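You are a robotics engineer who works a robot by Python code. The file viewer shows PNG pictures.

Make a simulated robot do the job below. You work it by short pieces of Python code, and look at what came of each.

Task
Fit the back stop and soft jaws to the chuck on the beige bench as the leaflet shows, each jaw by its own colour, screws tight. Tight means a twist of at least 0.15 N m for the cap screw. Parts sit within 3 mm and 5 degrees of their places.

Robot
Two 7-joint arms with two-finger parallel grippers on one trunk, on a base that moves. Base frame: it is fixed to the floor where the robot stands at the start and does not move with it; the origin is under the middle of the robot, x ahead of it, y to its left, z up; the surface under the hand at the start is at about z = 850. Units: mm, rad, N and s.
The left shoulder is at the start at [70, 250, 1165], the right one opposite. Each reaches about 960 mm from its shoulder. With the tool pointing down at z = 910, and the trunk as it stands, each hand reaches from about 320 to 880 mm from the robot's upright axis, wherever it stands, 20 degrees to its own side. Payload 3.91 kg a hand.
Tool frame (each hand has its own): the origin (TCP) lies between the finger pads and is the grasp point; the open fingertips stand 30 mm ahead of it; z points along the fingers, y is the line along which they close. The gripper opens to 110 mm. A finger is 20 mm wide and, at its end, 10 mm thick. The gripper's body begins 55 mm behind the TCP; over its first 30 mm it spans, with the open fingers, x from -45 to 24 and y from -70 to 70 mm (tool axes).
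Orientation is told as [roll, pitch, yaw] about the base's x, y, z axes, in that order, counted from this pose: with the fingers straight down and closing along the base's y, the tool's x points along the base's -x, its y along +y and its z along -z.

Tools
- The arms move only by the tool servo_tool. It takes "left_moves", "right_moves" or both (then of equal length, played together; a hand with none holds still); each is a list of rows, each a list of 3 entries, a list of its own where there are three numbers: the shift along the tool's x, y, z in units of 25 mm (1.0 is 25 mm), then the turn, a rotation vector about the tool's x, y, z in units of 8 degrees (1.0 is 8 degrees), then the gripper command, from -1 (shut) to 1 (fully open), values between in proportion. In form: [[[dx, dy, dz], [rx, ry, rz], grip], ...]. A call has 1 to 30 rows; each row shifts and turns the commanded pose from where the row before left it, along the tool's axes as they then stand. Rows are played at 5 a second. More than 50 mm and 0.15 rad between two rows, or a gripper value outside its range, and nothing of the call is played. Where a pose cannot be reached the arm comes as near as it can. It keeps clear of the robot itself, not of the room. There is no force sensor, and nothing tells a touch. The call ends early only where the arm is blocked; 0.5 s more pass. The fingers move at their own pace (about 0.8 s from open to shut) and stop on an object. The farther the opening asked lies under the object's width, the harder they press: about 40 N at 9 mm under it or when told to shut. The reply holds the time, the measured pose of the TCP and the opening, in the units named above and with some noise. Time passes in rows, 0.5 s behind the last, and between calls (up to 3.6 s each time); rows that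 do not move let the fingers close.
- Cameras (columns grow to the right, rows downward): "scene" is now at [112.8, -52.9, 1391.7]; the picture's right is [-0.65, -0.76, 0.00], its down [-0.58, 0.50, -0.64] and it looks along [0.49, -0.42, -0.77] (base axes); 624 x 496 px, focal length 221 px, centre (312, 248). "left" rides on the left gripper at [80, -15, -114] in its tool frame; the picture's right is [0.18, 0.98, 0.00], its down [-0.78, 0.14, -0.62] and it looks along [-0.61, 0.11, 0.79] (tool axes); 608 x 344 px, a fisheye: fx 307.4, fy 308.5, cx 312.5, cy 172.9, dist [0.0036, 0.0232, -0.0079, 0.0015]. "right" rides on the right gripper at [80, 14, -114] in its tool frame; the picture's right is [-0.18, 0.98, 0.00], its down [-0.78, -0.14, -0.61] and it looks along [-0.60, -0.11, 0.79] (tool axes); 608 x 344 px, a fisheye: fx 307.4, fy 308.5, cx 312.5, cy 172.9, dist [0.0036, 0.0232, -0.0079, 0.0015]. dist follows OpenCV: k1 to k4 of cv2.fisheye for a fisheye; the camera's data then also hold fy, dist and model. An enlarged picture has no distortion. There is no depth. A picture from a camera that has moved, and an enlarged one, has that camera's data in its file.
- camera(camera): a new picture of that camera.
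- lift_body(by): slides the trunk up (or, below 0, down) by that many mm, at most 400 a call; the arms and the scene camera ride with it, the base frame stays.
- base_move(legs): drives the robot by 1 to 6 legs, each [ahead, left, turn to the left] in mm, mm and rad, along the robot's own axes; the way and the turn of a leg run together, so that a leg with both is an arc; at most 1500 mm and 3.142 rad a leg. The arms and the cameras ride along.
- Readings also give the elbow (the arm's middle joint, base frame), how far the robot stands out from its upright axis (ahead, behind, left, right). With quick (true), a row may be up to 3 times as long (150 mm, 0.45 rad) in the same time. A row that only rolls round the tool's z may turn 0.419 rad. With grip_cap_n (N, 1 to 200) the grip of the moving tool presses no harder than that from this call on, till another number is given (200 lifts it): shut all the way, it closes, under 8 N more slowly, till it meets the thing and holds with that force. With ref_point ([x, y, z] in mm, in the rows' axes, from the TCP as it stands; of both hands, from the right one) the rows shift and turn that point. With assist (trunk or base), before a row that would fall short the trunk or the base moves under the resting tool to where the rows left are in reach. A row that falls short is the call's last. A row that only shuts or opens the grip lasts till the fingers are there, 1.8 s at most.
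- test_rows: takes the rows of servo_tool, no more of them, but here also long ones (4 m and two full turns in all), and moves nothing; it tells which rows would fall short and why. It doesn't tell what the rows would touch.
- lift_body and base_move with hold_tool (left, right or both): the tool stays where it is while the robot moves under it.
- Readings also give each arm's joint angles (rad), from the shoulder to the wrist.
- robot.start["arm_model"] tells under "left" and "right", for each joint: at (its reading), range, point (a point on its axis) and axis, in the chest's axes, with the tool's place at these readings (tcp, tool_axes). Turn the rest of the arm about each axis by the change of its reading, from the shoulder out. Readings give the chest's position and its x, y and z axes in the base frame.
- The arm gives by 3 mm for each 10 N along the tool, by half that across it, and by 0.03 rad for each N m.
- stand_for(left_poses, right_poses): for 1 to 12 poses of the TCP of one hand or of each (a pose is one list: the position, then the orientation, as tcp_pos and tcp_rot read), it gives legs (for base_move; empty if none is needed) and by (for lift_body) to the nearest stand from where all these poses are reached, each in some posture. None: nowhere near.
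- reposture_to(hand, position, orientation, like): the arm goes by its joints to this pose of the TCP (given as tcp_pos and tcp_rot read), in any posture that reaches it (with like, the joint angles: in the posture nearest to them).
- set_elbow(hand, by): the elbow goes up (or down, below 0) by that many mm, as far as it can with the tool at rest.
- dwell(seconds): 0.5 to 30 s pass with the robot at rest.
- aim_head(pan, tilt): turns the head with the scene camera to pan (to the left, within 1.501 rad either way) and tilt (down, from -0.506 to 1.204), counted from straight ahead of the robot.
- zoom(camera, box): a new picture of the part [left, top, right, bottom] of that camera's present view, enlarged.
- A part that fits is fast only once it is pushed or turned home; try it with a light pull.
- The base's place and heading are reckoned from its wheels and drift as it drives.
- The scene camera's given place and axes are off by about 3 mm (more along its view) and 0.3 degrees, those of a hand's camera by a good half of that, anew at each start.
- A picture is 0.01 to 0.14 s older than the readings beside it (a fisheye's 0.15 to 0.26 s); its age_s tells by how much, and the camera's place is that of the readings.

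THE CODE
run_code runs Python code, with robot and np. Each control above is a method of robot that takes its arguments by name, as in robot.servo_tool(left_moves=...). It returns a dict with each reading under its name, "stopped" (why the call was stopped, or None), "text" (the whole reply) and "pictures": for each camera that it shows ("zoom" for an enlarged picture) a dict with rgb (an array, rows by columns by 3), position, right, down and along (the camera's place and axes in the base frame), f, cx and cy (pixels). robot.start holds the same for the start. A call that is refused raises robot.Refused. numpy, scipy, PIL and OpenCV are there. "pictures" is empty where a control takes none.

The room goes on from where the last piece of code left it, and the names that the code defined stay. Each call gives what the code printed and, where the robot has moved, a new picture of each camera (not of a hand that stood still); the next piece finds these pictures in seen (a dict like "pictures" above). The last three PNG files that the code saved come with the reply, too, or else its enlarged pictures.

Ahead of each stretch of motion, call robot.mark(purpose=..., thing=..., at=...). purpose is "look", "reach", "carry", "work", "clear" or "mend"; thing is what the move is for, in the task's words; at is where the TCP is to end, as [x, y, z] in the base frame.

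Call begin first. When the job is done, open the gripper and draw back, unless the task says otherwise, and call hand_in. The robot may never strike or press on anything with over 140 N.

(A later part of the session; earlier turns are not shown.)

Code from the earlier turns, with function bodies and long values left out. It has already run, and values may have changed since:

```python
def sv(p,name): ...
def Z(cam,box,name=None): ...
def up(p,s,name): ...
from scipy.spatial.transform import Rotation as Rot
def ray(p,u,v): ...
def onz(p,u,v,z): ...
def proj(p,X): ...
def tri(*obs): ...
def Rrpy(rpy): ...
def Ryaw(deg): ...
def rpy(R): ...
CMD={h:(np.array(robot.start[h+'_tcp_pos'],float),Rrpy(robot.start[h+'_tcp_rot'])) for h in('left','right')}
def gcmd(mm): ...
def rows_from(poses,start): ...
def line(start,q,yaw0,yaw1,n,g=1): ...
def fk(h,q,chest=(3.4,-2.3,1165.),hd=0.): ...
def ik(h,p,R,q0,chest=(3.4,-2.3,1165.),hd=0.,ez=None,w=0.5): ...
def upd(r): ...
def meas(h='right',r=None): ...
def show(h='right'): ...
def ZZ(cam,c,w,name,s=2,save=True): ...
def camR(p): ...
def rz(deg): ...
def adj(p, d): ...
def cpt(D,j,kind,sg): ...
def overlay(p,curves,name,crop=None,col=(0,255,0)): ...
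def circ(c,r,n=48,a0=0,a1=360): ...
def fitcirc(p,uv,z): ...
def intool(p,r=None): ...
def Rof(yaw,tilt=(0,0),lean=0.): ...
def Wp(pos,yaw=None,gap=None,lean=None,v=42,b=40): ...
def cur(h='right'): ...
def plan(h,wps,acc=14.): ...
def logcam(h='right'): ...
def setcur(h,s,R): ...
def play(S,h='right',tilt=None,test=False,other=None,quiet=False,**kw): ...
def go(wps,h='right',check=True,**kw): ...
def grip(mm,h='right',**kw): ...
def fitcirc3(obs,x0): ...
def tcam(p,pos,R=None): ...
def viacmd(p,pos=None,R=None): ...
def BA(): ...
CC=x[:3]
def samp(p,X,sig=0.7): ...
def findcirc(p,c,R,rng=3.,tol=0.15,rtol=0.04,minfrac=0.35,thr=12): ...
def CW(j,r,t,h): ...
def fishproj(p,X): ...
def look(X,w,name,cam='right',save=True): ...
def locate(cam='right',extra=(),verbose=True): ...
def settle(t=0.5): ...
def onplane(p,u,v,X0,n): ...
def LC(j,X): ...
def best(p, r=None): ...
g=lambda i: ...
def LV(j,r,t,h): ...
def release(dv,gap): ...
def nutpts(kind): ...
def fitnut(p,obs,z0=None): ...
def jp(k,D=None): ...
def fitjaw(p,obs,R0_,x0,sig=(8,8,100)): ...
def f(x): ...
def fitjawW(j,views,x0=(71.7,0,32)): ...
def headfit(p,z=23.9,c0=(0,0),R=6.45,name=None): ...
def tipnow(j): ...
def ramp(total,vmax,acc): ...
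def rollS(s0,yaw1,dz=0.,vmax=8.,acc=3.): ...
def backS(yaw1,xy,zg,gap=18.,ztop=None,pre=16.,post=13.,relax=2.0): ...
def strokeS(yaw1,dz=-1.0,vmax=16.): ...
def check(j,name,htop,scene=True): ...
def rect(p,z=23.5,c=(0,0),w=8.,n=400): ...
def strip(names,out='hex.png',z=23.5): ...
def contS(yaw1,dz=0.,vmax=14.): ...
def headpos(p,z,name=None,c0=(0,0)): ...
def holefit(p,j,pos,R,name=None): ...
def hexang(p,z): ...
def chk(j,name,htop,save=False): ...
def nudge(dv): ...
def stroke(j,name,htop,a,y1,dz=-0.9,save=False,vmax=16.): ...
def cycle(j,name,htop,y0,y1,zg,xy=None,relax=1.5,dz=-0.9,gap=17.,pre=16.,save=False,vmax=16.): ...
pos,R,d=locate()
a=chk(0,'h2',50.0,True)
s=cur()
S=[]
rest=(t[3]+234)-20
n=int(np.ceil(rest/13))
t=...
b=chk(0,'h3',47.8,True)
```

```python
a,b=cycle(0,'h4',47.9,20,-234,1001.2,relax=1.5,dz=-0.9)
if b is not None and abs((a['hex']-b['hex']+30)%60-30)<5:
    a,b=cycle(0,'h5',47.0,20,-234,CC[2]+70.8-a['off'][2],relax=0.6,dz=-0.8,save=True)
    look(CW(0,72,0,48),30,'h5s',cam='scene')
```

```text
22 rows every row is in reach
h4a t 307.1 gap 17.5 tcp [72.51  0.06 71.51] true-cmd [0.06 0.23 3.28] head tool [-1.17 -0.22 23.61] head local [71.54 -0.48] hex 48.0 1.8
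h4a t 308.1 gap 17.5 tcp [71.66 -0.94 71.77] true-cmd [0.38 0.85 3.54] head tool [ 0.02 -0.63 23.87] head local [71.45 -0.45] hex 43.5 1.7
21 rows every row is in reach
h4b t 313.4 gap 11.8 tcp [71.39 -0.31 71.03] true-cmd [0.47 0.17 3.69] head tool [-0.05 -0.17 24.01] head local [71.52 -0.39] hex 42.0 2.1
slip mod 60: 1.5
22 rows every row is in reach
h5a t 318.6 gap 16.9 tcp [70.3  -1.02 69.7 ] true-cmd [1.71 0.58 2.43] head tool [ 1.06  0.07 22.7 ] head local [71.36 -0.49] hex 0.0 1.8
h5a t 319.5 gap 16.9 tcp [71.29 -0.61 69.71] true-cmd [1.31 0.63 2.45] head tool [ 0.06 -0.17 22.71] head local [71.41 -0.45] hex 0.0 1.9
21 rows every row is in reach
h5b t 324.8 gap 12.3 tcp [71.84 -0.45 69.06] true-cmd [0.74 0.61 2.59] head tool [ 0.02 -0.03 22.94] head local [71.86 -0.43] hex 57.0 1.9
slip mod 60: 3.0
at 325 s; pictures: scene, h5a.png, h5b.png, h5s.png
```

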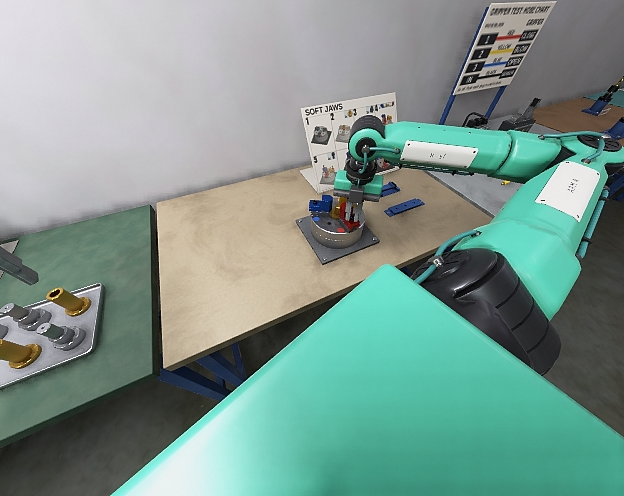

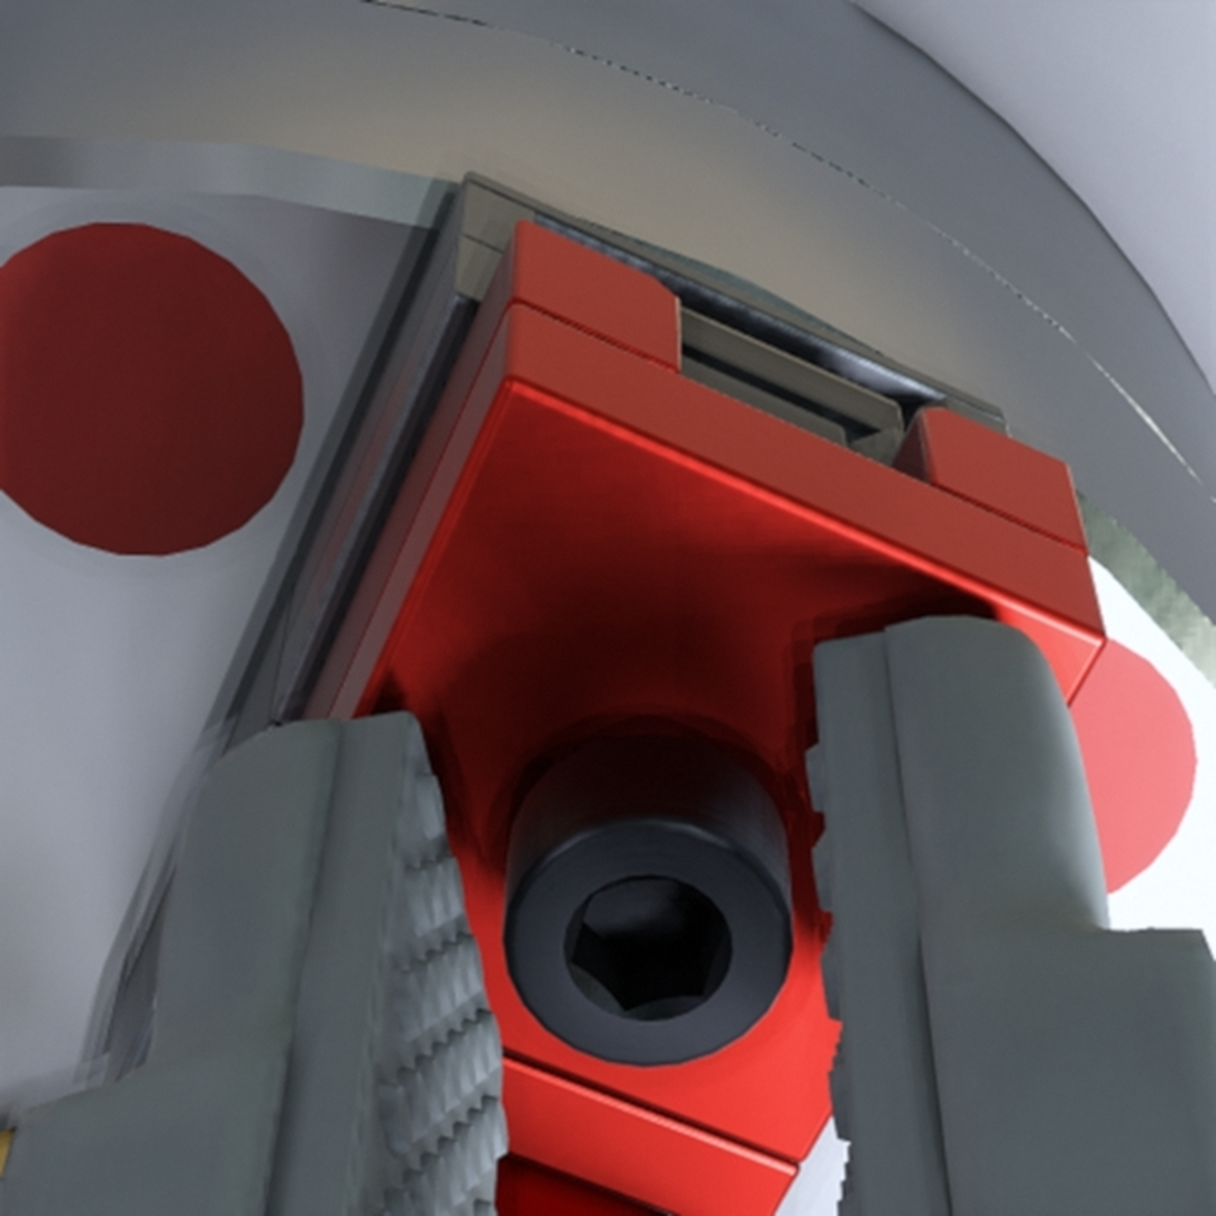

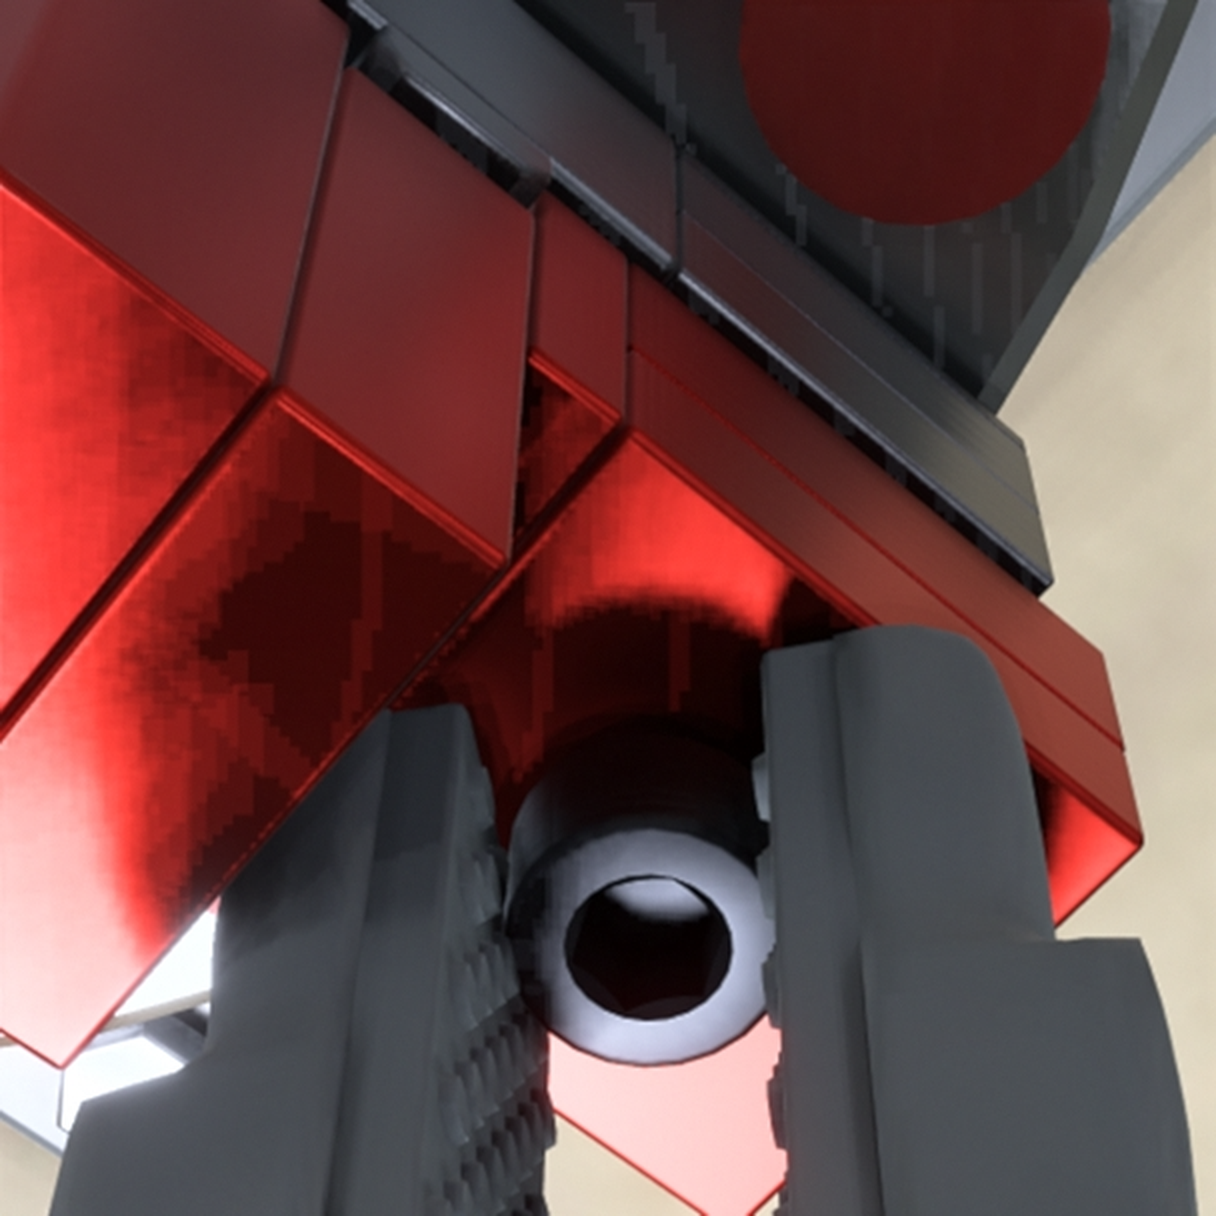

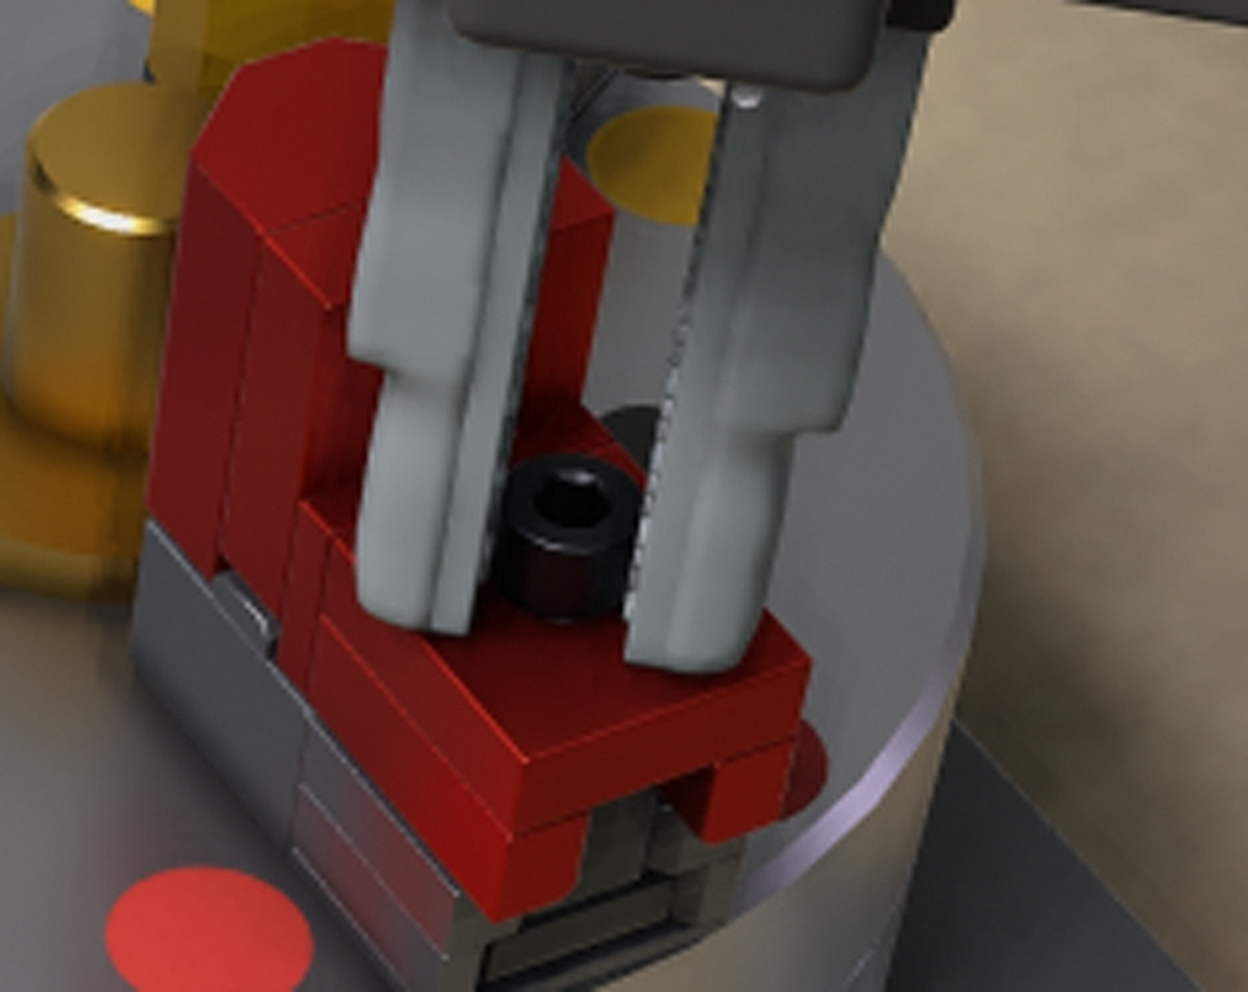

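```python
show()
a,b=cycle(0,'h6',46.2,20,-234,1000.4,relax=0.6,dz=-0.6,save=True)
show()
look(CW(0,72,0,48),30,'h6s',cam='scene')
```

```text
stopped None t 324.8 pos [385.3, -437.2, 1000.8] rot [  0.06  -0.17 125.59] gap 12.3 q [0.546, 1.616, -0.478, 2.26, -1.497, 1.599, 1.614] elbow [82.4, -650.5, 1179.9] cmd [ 384.87 -437.96  999.43] [  0.   0. 126.]
22 rows every row is in reach
h6a t 330.0 gap 17.1 tcp [72.49 -0.82 70.29] true-cmd [0.21 1.15 2.85] head tool [-0.53 -0.98 24.09] head local [71.52 -0.23] hex 9.0 1.9
h6a t 330.9 gap 17.1 tcp [72.09 -1.07 70.26] true-cmd [0.12 1.76 2.83] head tool [-0.2  -0.74 24.06] head local [71.53 -0.49] hex 10.5 1.9
21 rows every row is in reach
h6b t 336.3 gap 11.8 tcp [71.43  0.3  70.14] true-cmd [0.4  0.27 3.3 ] head tool [-0.65 -0.16 24.82] head local [71.91 -0.24] hex 10.5 2.3
slip mod 60: 0.0
stopped None t 336.3 pos [386.9, -438.1, 1002.3] rot [  0.11  -0.17 125.31] gap 11.8 q [0.478, 1.628, -0.414, 2.257, -1.491, 1.588, 1.616] elbow [79.2, -648.9, 1187.0] cmd [ 385.41 -438.44  999.8 ] [  0.   0. 126.]
at 336 s; pictures: scene, h6a.png, h6b.png, h6s.png
```

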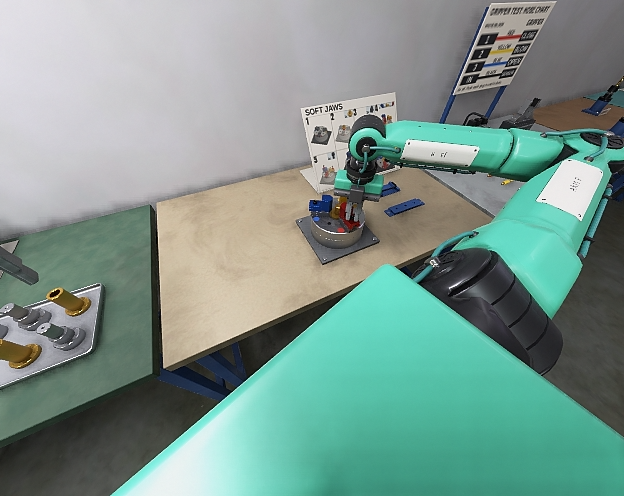

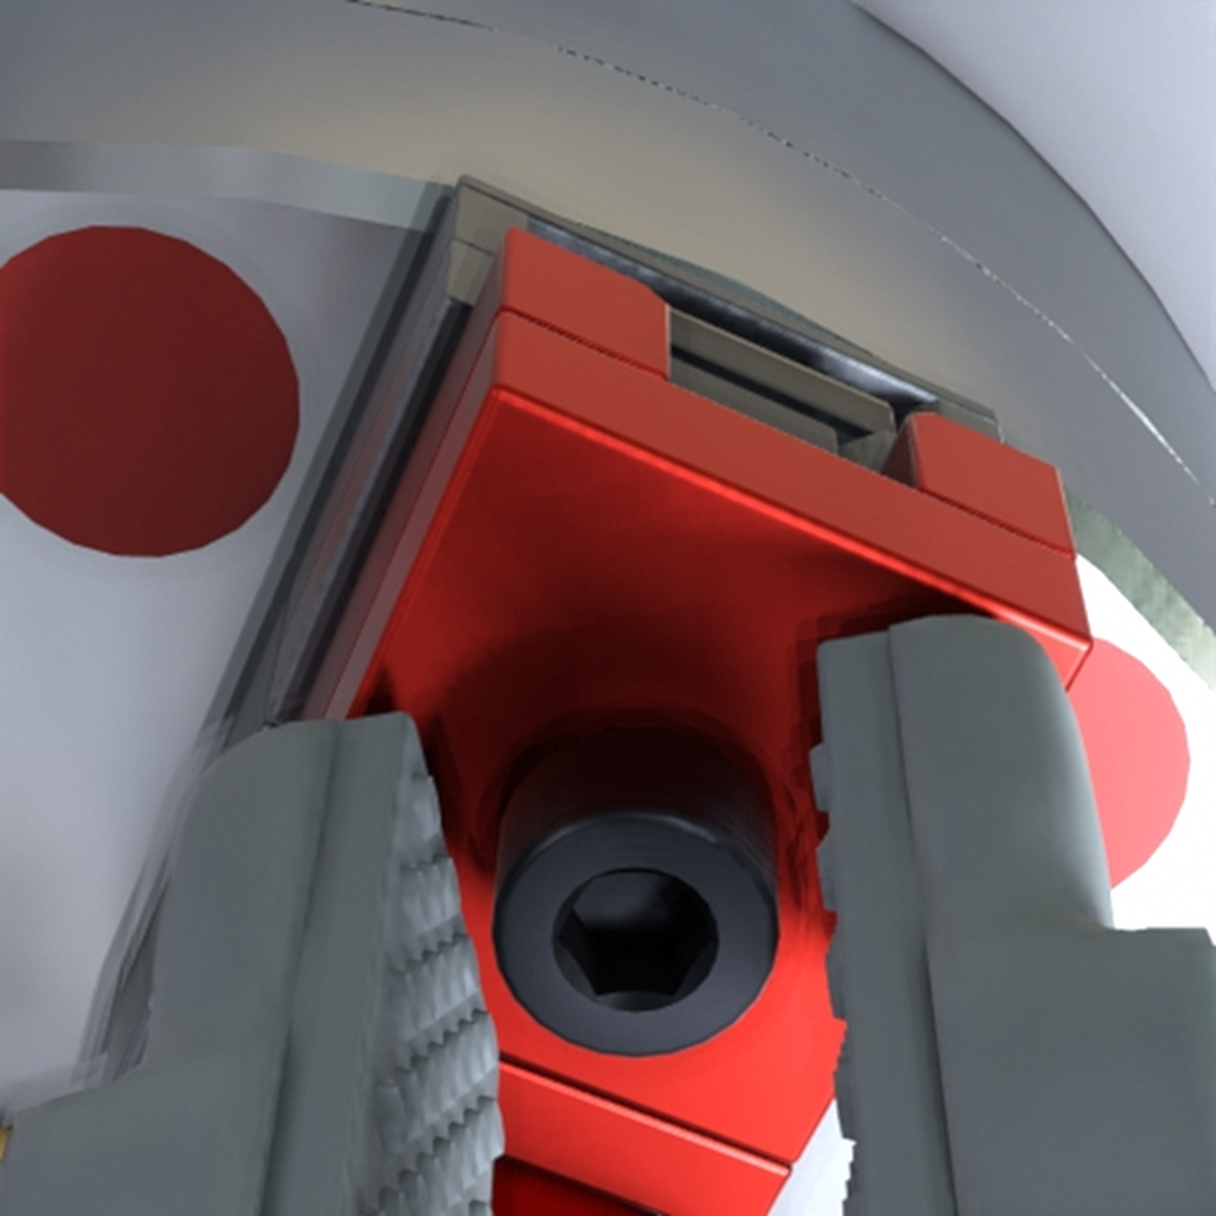

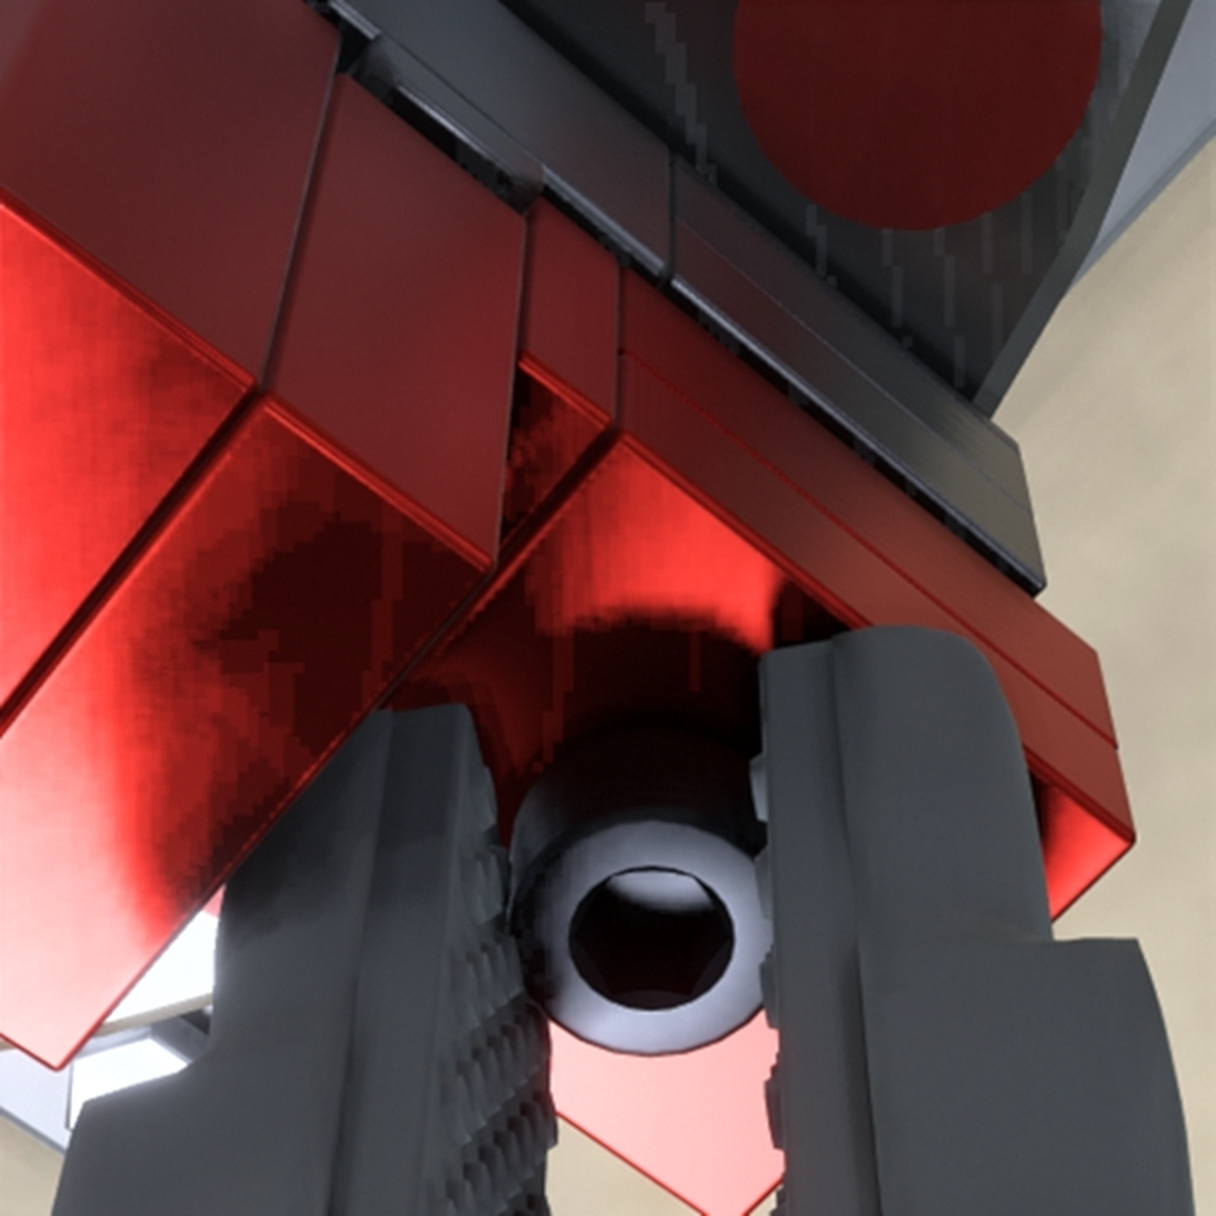

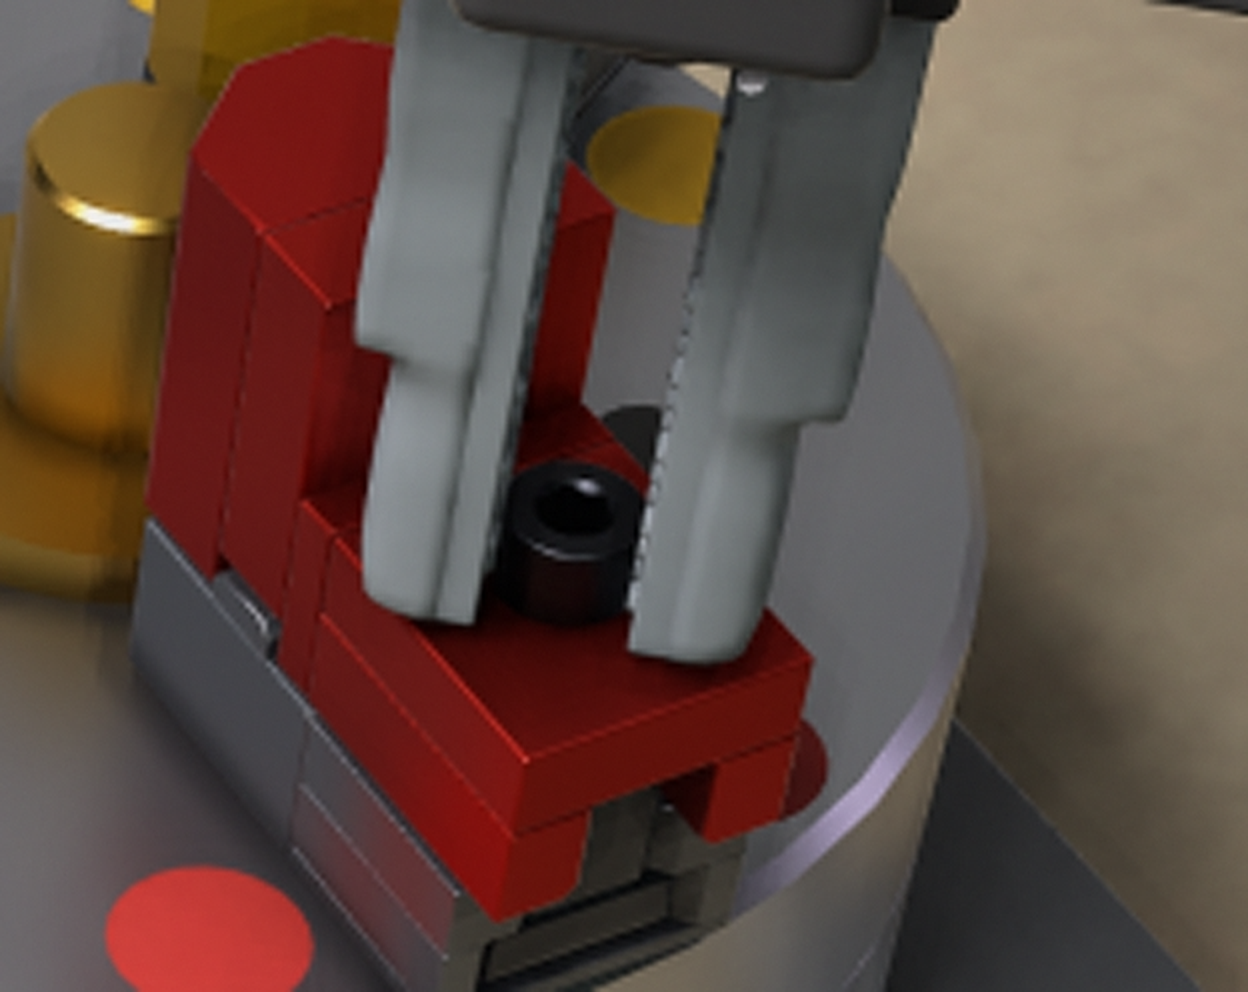

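```python
xy=(CMD['right'][0]+LV(0,0.1,0.0,0))[:2]
a,b=cycle(0,'h7',45.5,20,-210,999.9,xy=xy,relax=0.6,dz=-0.2,vmax=14)
if b is not None:
    play(contS(-234),quiet=True); settle(); c_=chk(0,'h7c',45.4,True); print('last 24 deg slip',(b['hex']-c_['hex']+30)%60-30)
    strip(['h7a','h7b','h7c'],z=24.5)
    look(CW(0,72,0,48),30,'h7s',cam='scene')
```

```text
22 rows every row is in reach
h7a t 342.1 gap 17.1 tcp [71.67 -0.55 69.48] true-cmd [0.49 1.13 2.55] head tool [ 0.12 -0.11 23.98] head local [71.69 -0.4 ] hex 24.0 1.6
21 rows every row is in reach
h7b t 347.5 gap 11.2 tcp [71.8  -0.61 69.17] true-cmd [0.38 1.22 2.43] head tool [-0.21 -0.11 24.46] head local [72.   -0.68] hex 27.0 1.7
slip mod 60: -3.0
h7c t 349.6 gap 11.2 tcp [71.49  0.04 69.46] true-cmd [0.51 0.51 2.72] head tool [ 0.27 -0.02 24.06] head local [71.39  0.26] hex 24.0 1.9
last 24 deg slip 3.0
at 350 s; pictures: scene, h7c.png, hex.png, h7s.png
```

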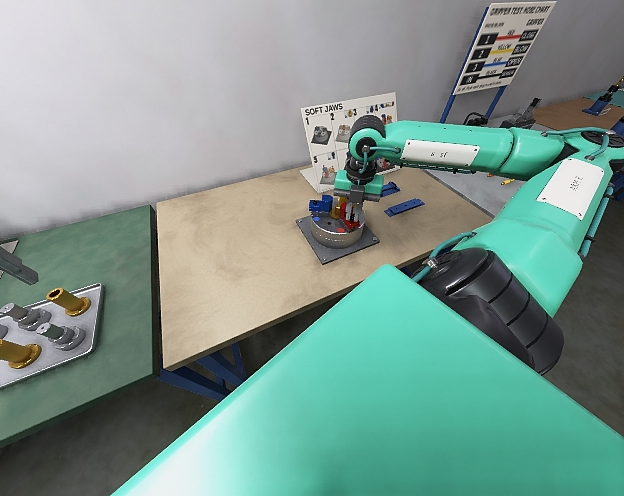

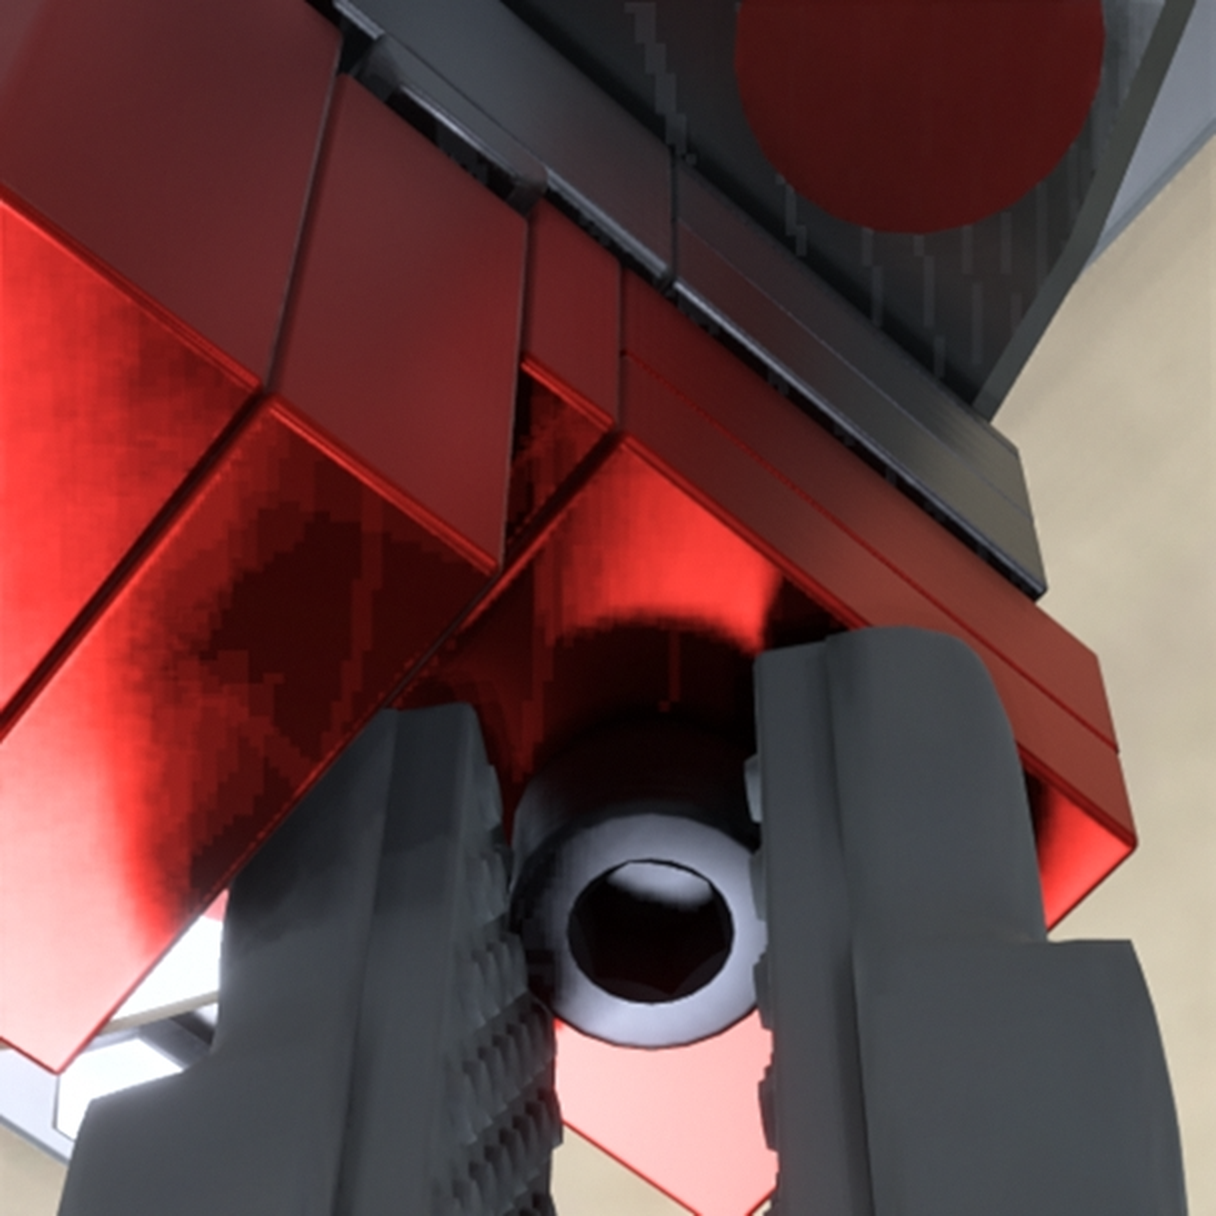

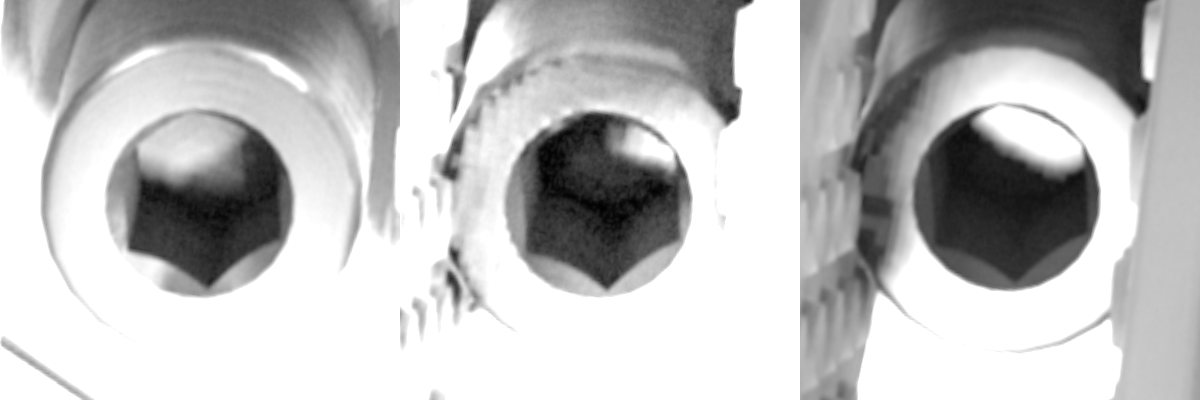

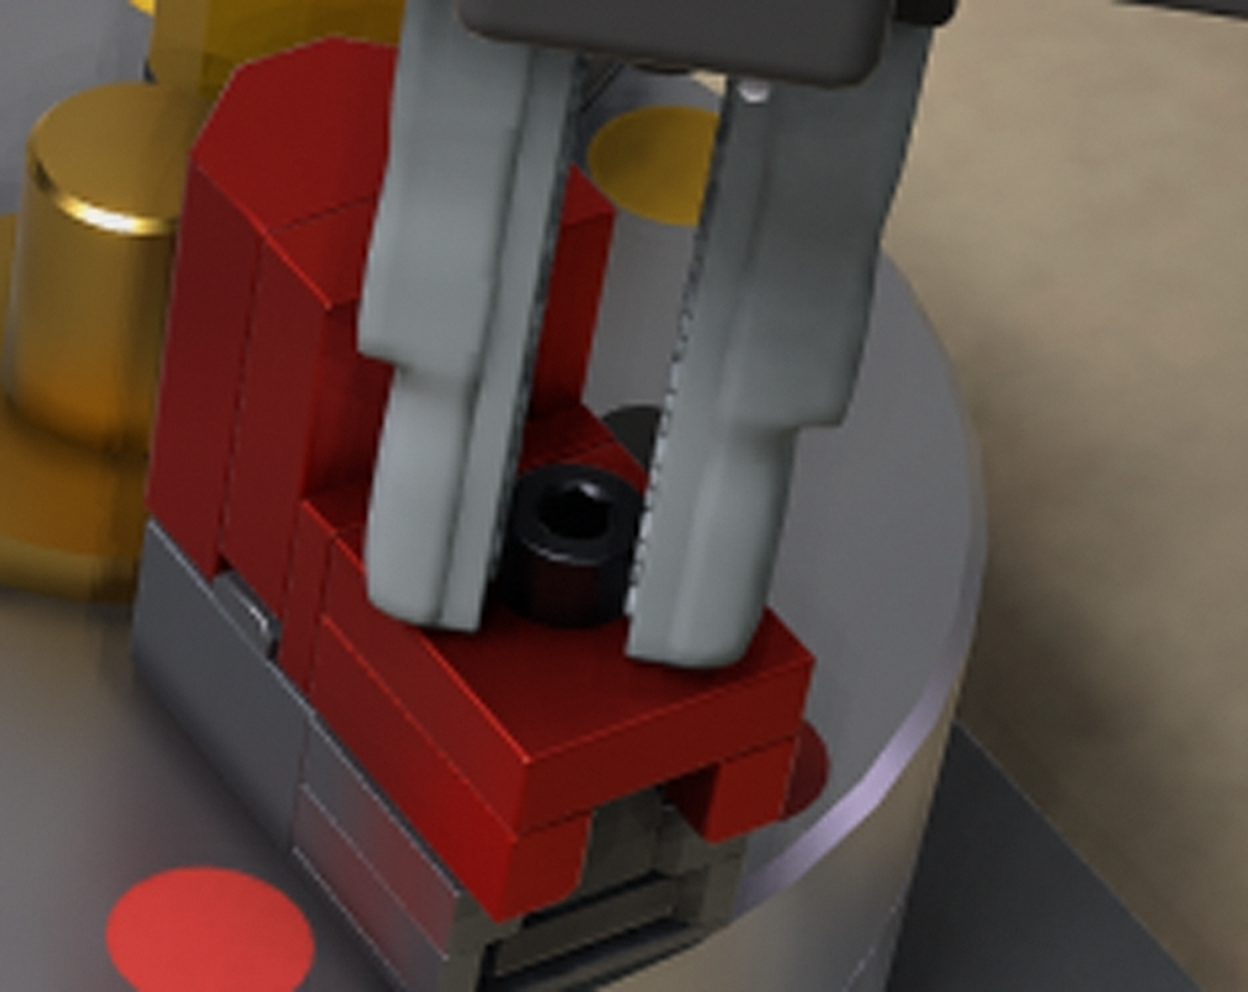

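```python
a,b=cycle(0,'h8',45.4,20,-172,1000.0,relax=0.4,dz=-0.1,vmax=13)
if b is not None:
    play(contS(-196),quiet=True); settle(); c_=chk(0,'h8c',45.4,True); print('last 24 deg slip',(b['hex']-c_['hex']+30)%60-30)
    strip(['h8a','h8b','h8c'],z=24.5)
```

```text
22 rows every row is in reach
h8a t 355.5 gap 17.8 tcp [71.17  0.75 70.7 ] true-cmd [ 0.64 -0.26  3.66] head tool [ 0.33  0.84 25.3 ] head local [71.99  0.15] hex 37.5 1.8
19 rows every row is in reach
h8b t 360.4 gap 11.3 tcp [71.76 -0.38 70.27] true-cmd [0.37 0.99 3.34] head tool [-0.44 -0.34 25.54] head local [72.32 -0.5 ] hex 31.5 1.4
slip mod 60: 6.0
h8c t 362.2 gap 11.4 tcp [71.49  0.12 70.16] true-cmd [0.49 0.43 3.23] head tool [-0.28 -0.13 24.76] head local [71.87 -0.16] hex 24.0 1.9
last 24 deg slip 7.5
at 362 s; pictures: scene, right, h8c.png, hex.png
```

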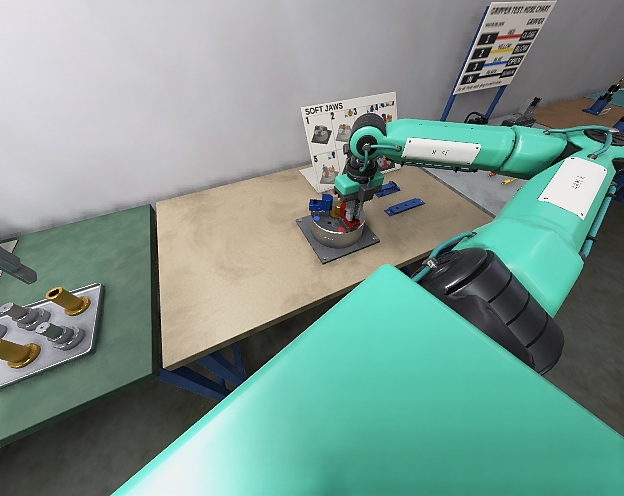

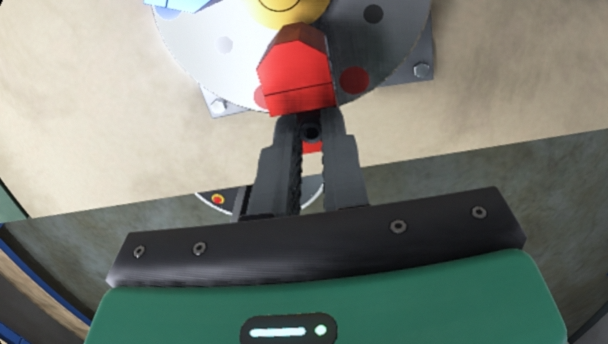

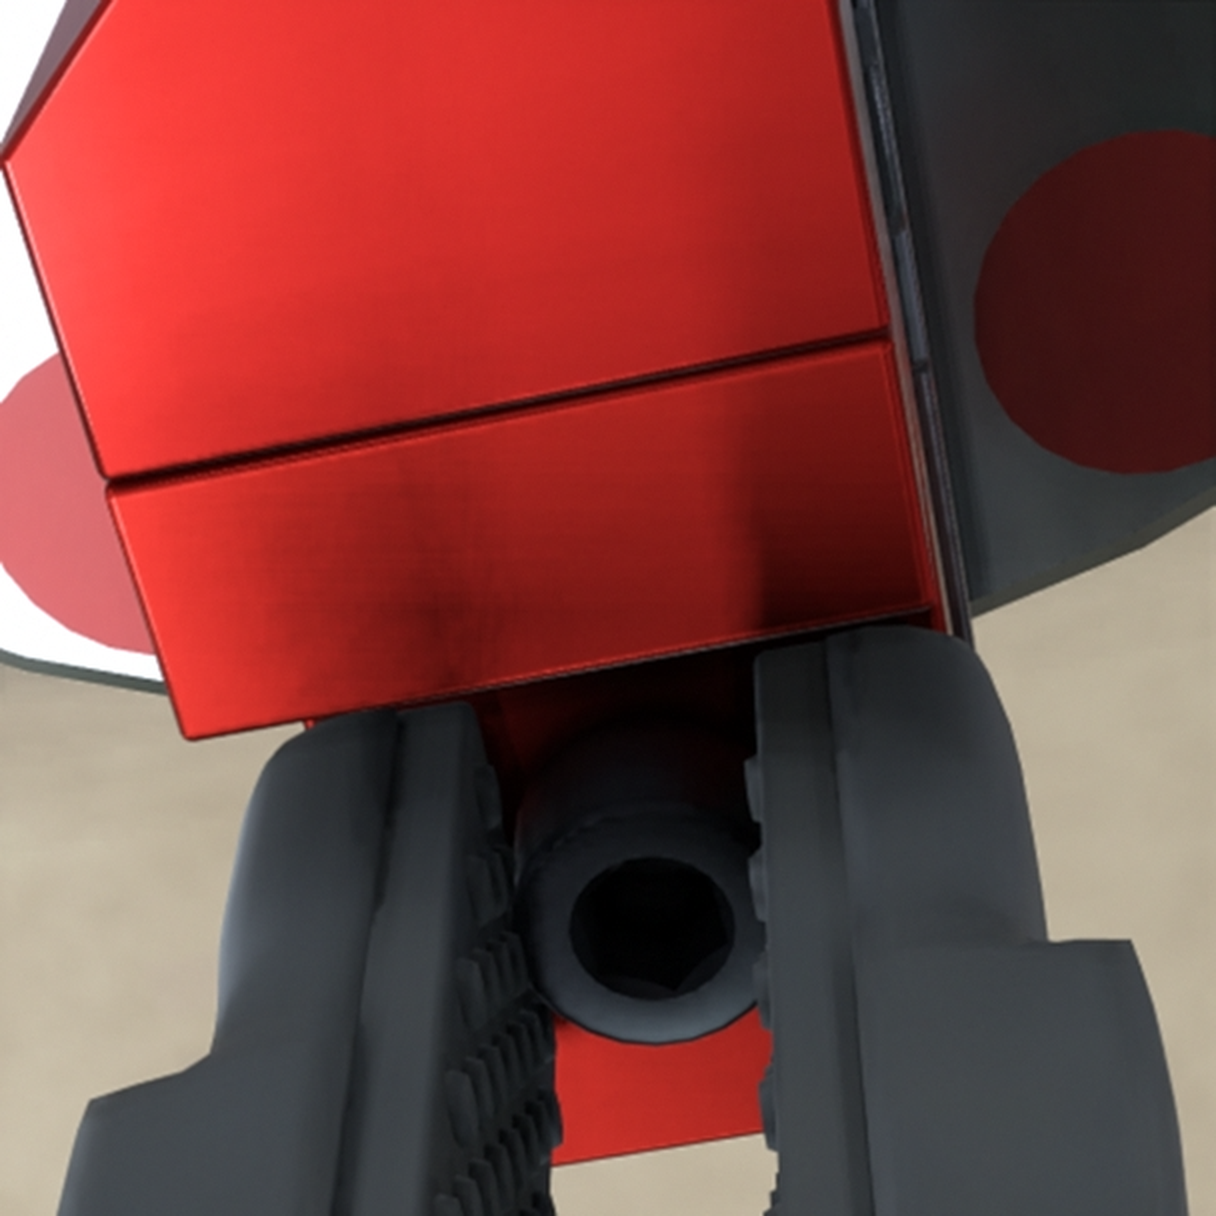

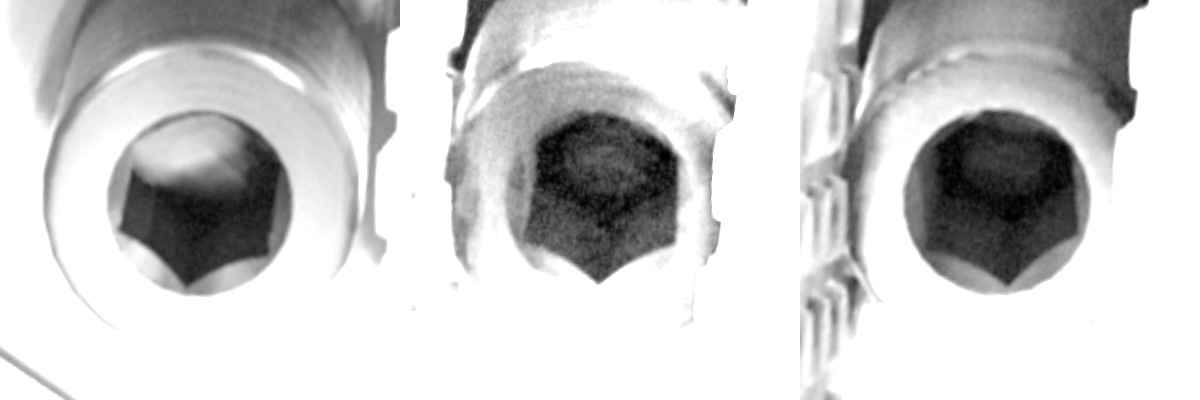

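```python
play(contS(-229),quiet=True); settle(); d_=chk(0,'h8d',45.4,True); print('slip of 33:',(c_['hex']-d_['hex'])%60)
strip(['h8b','h8c','h8d'],z=24.5)
for nm,x,yw in (('a',a,20),('b',b,-172),('c',c_,-196),('d',d_,-229)):
    print(nm,1000*Rot.from_matrix(x['R']@Rof(yw).T).as_rotvec())
look(CW(0,72,0,48),30,'h8s',cam='scene')
```

```text
h8d t 364.3 gap 11.9 tcp [71.49  0.15 70.1 ] true-cmd [0.48 0.41 3.17] head tool [-0.05 -0.01 24.7 ] head local [71.67  0.13] hex 12.0 2.1
slip of 33: 12.0
a [  4.11   2.23 -13.  ]
b [-0.45  1.32 -4.21]
c [ 6.84  2.44 -5.06]
d [ 0.83  5.69 -5.23]
at 364 s; pictures: scene, right, h8d.png, hex.png, h8s.png
```

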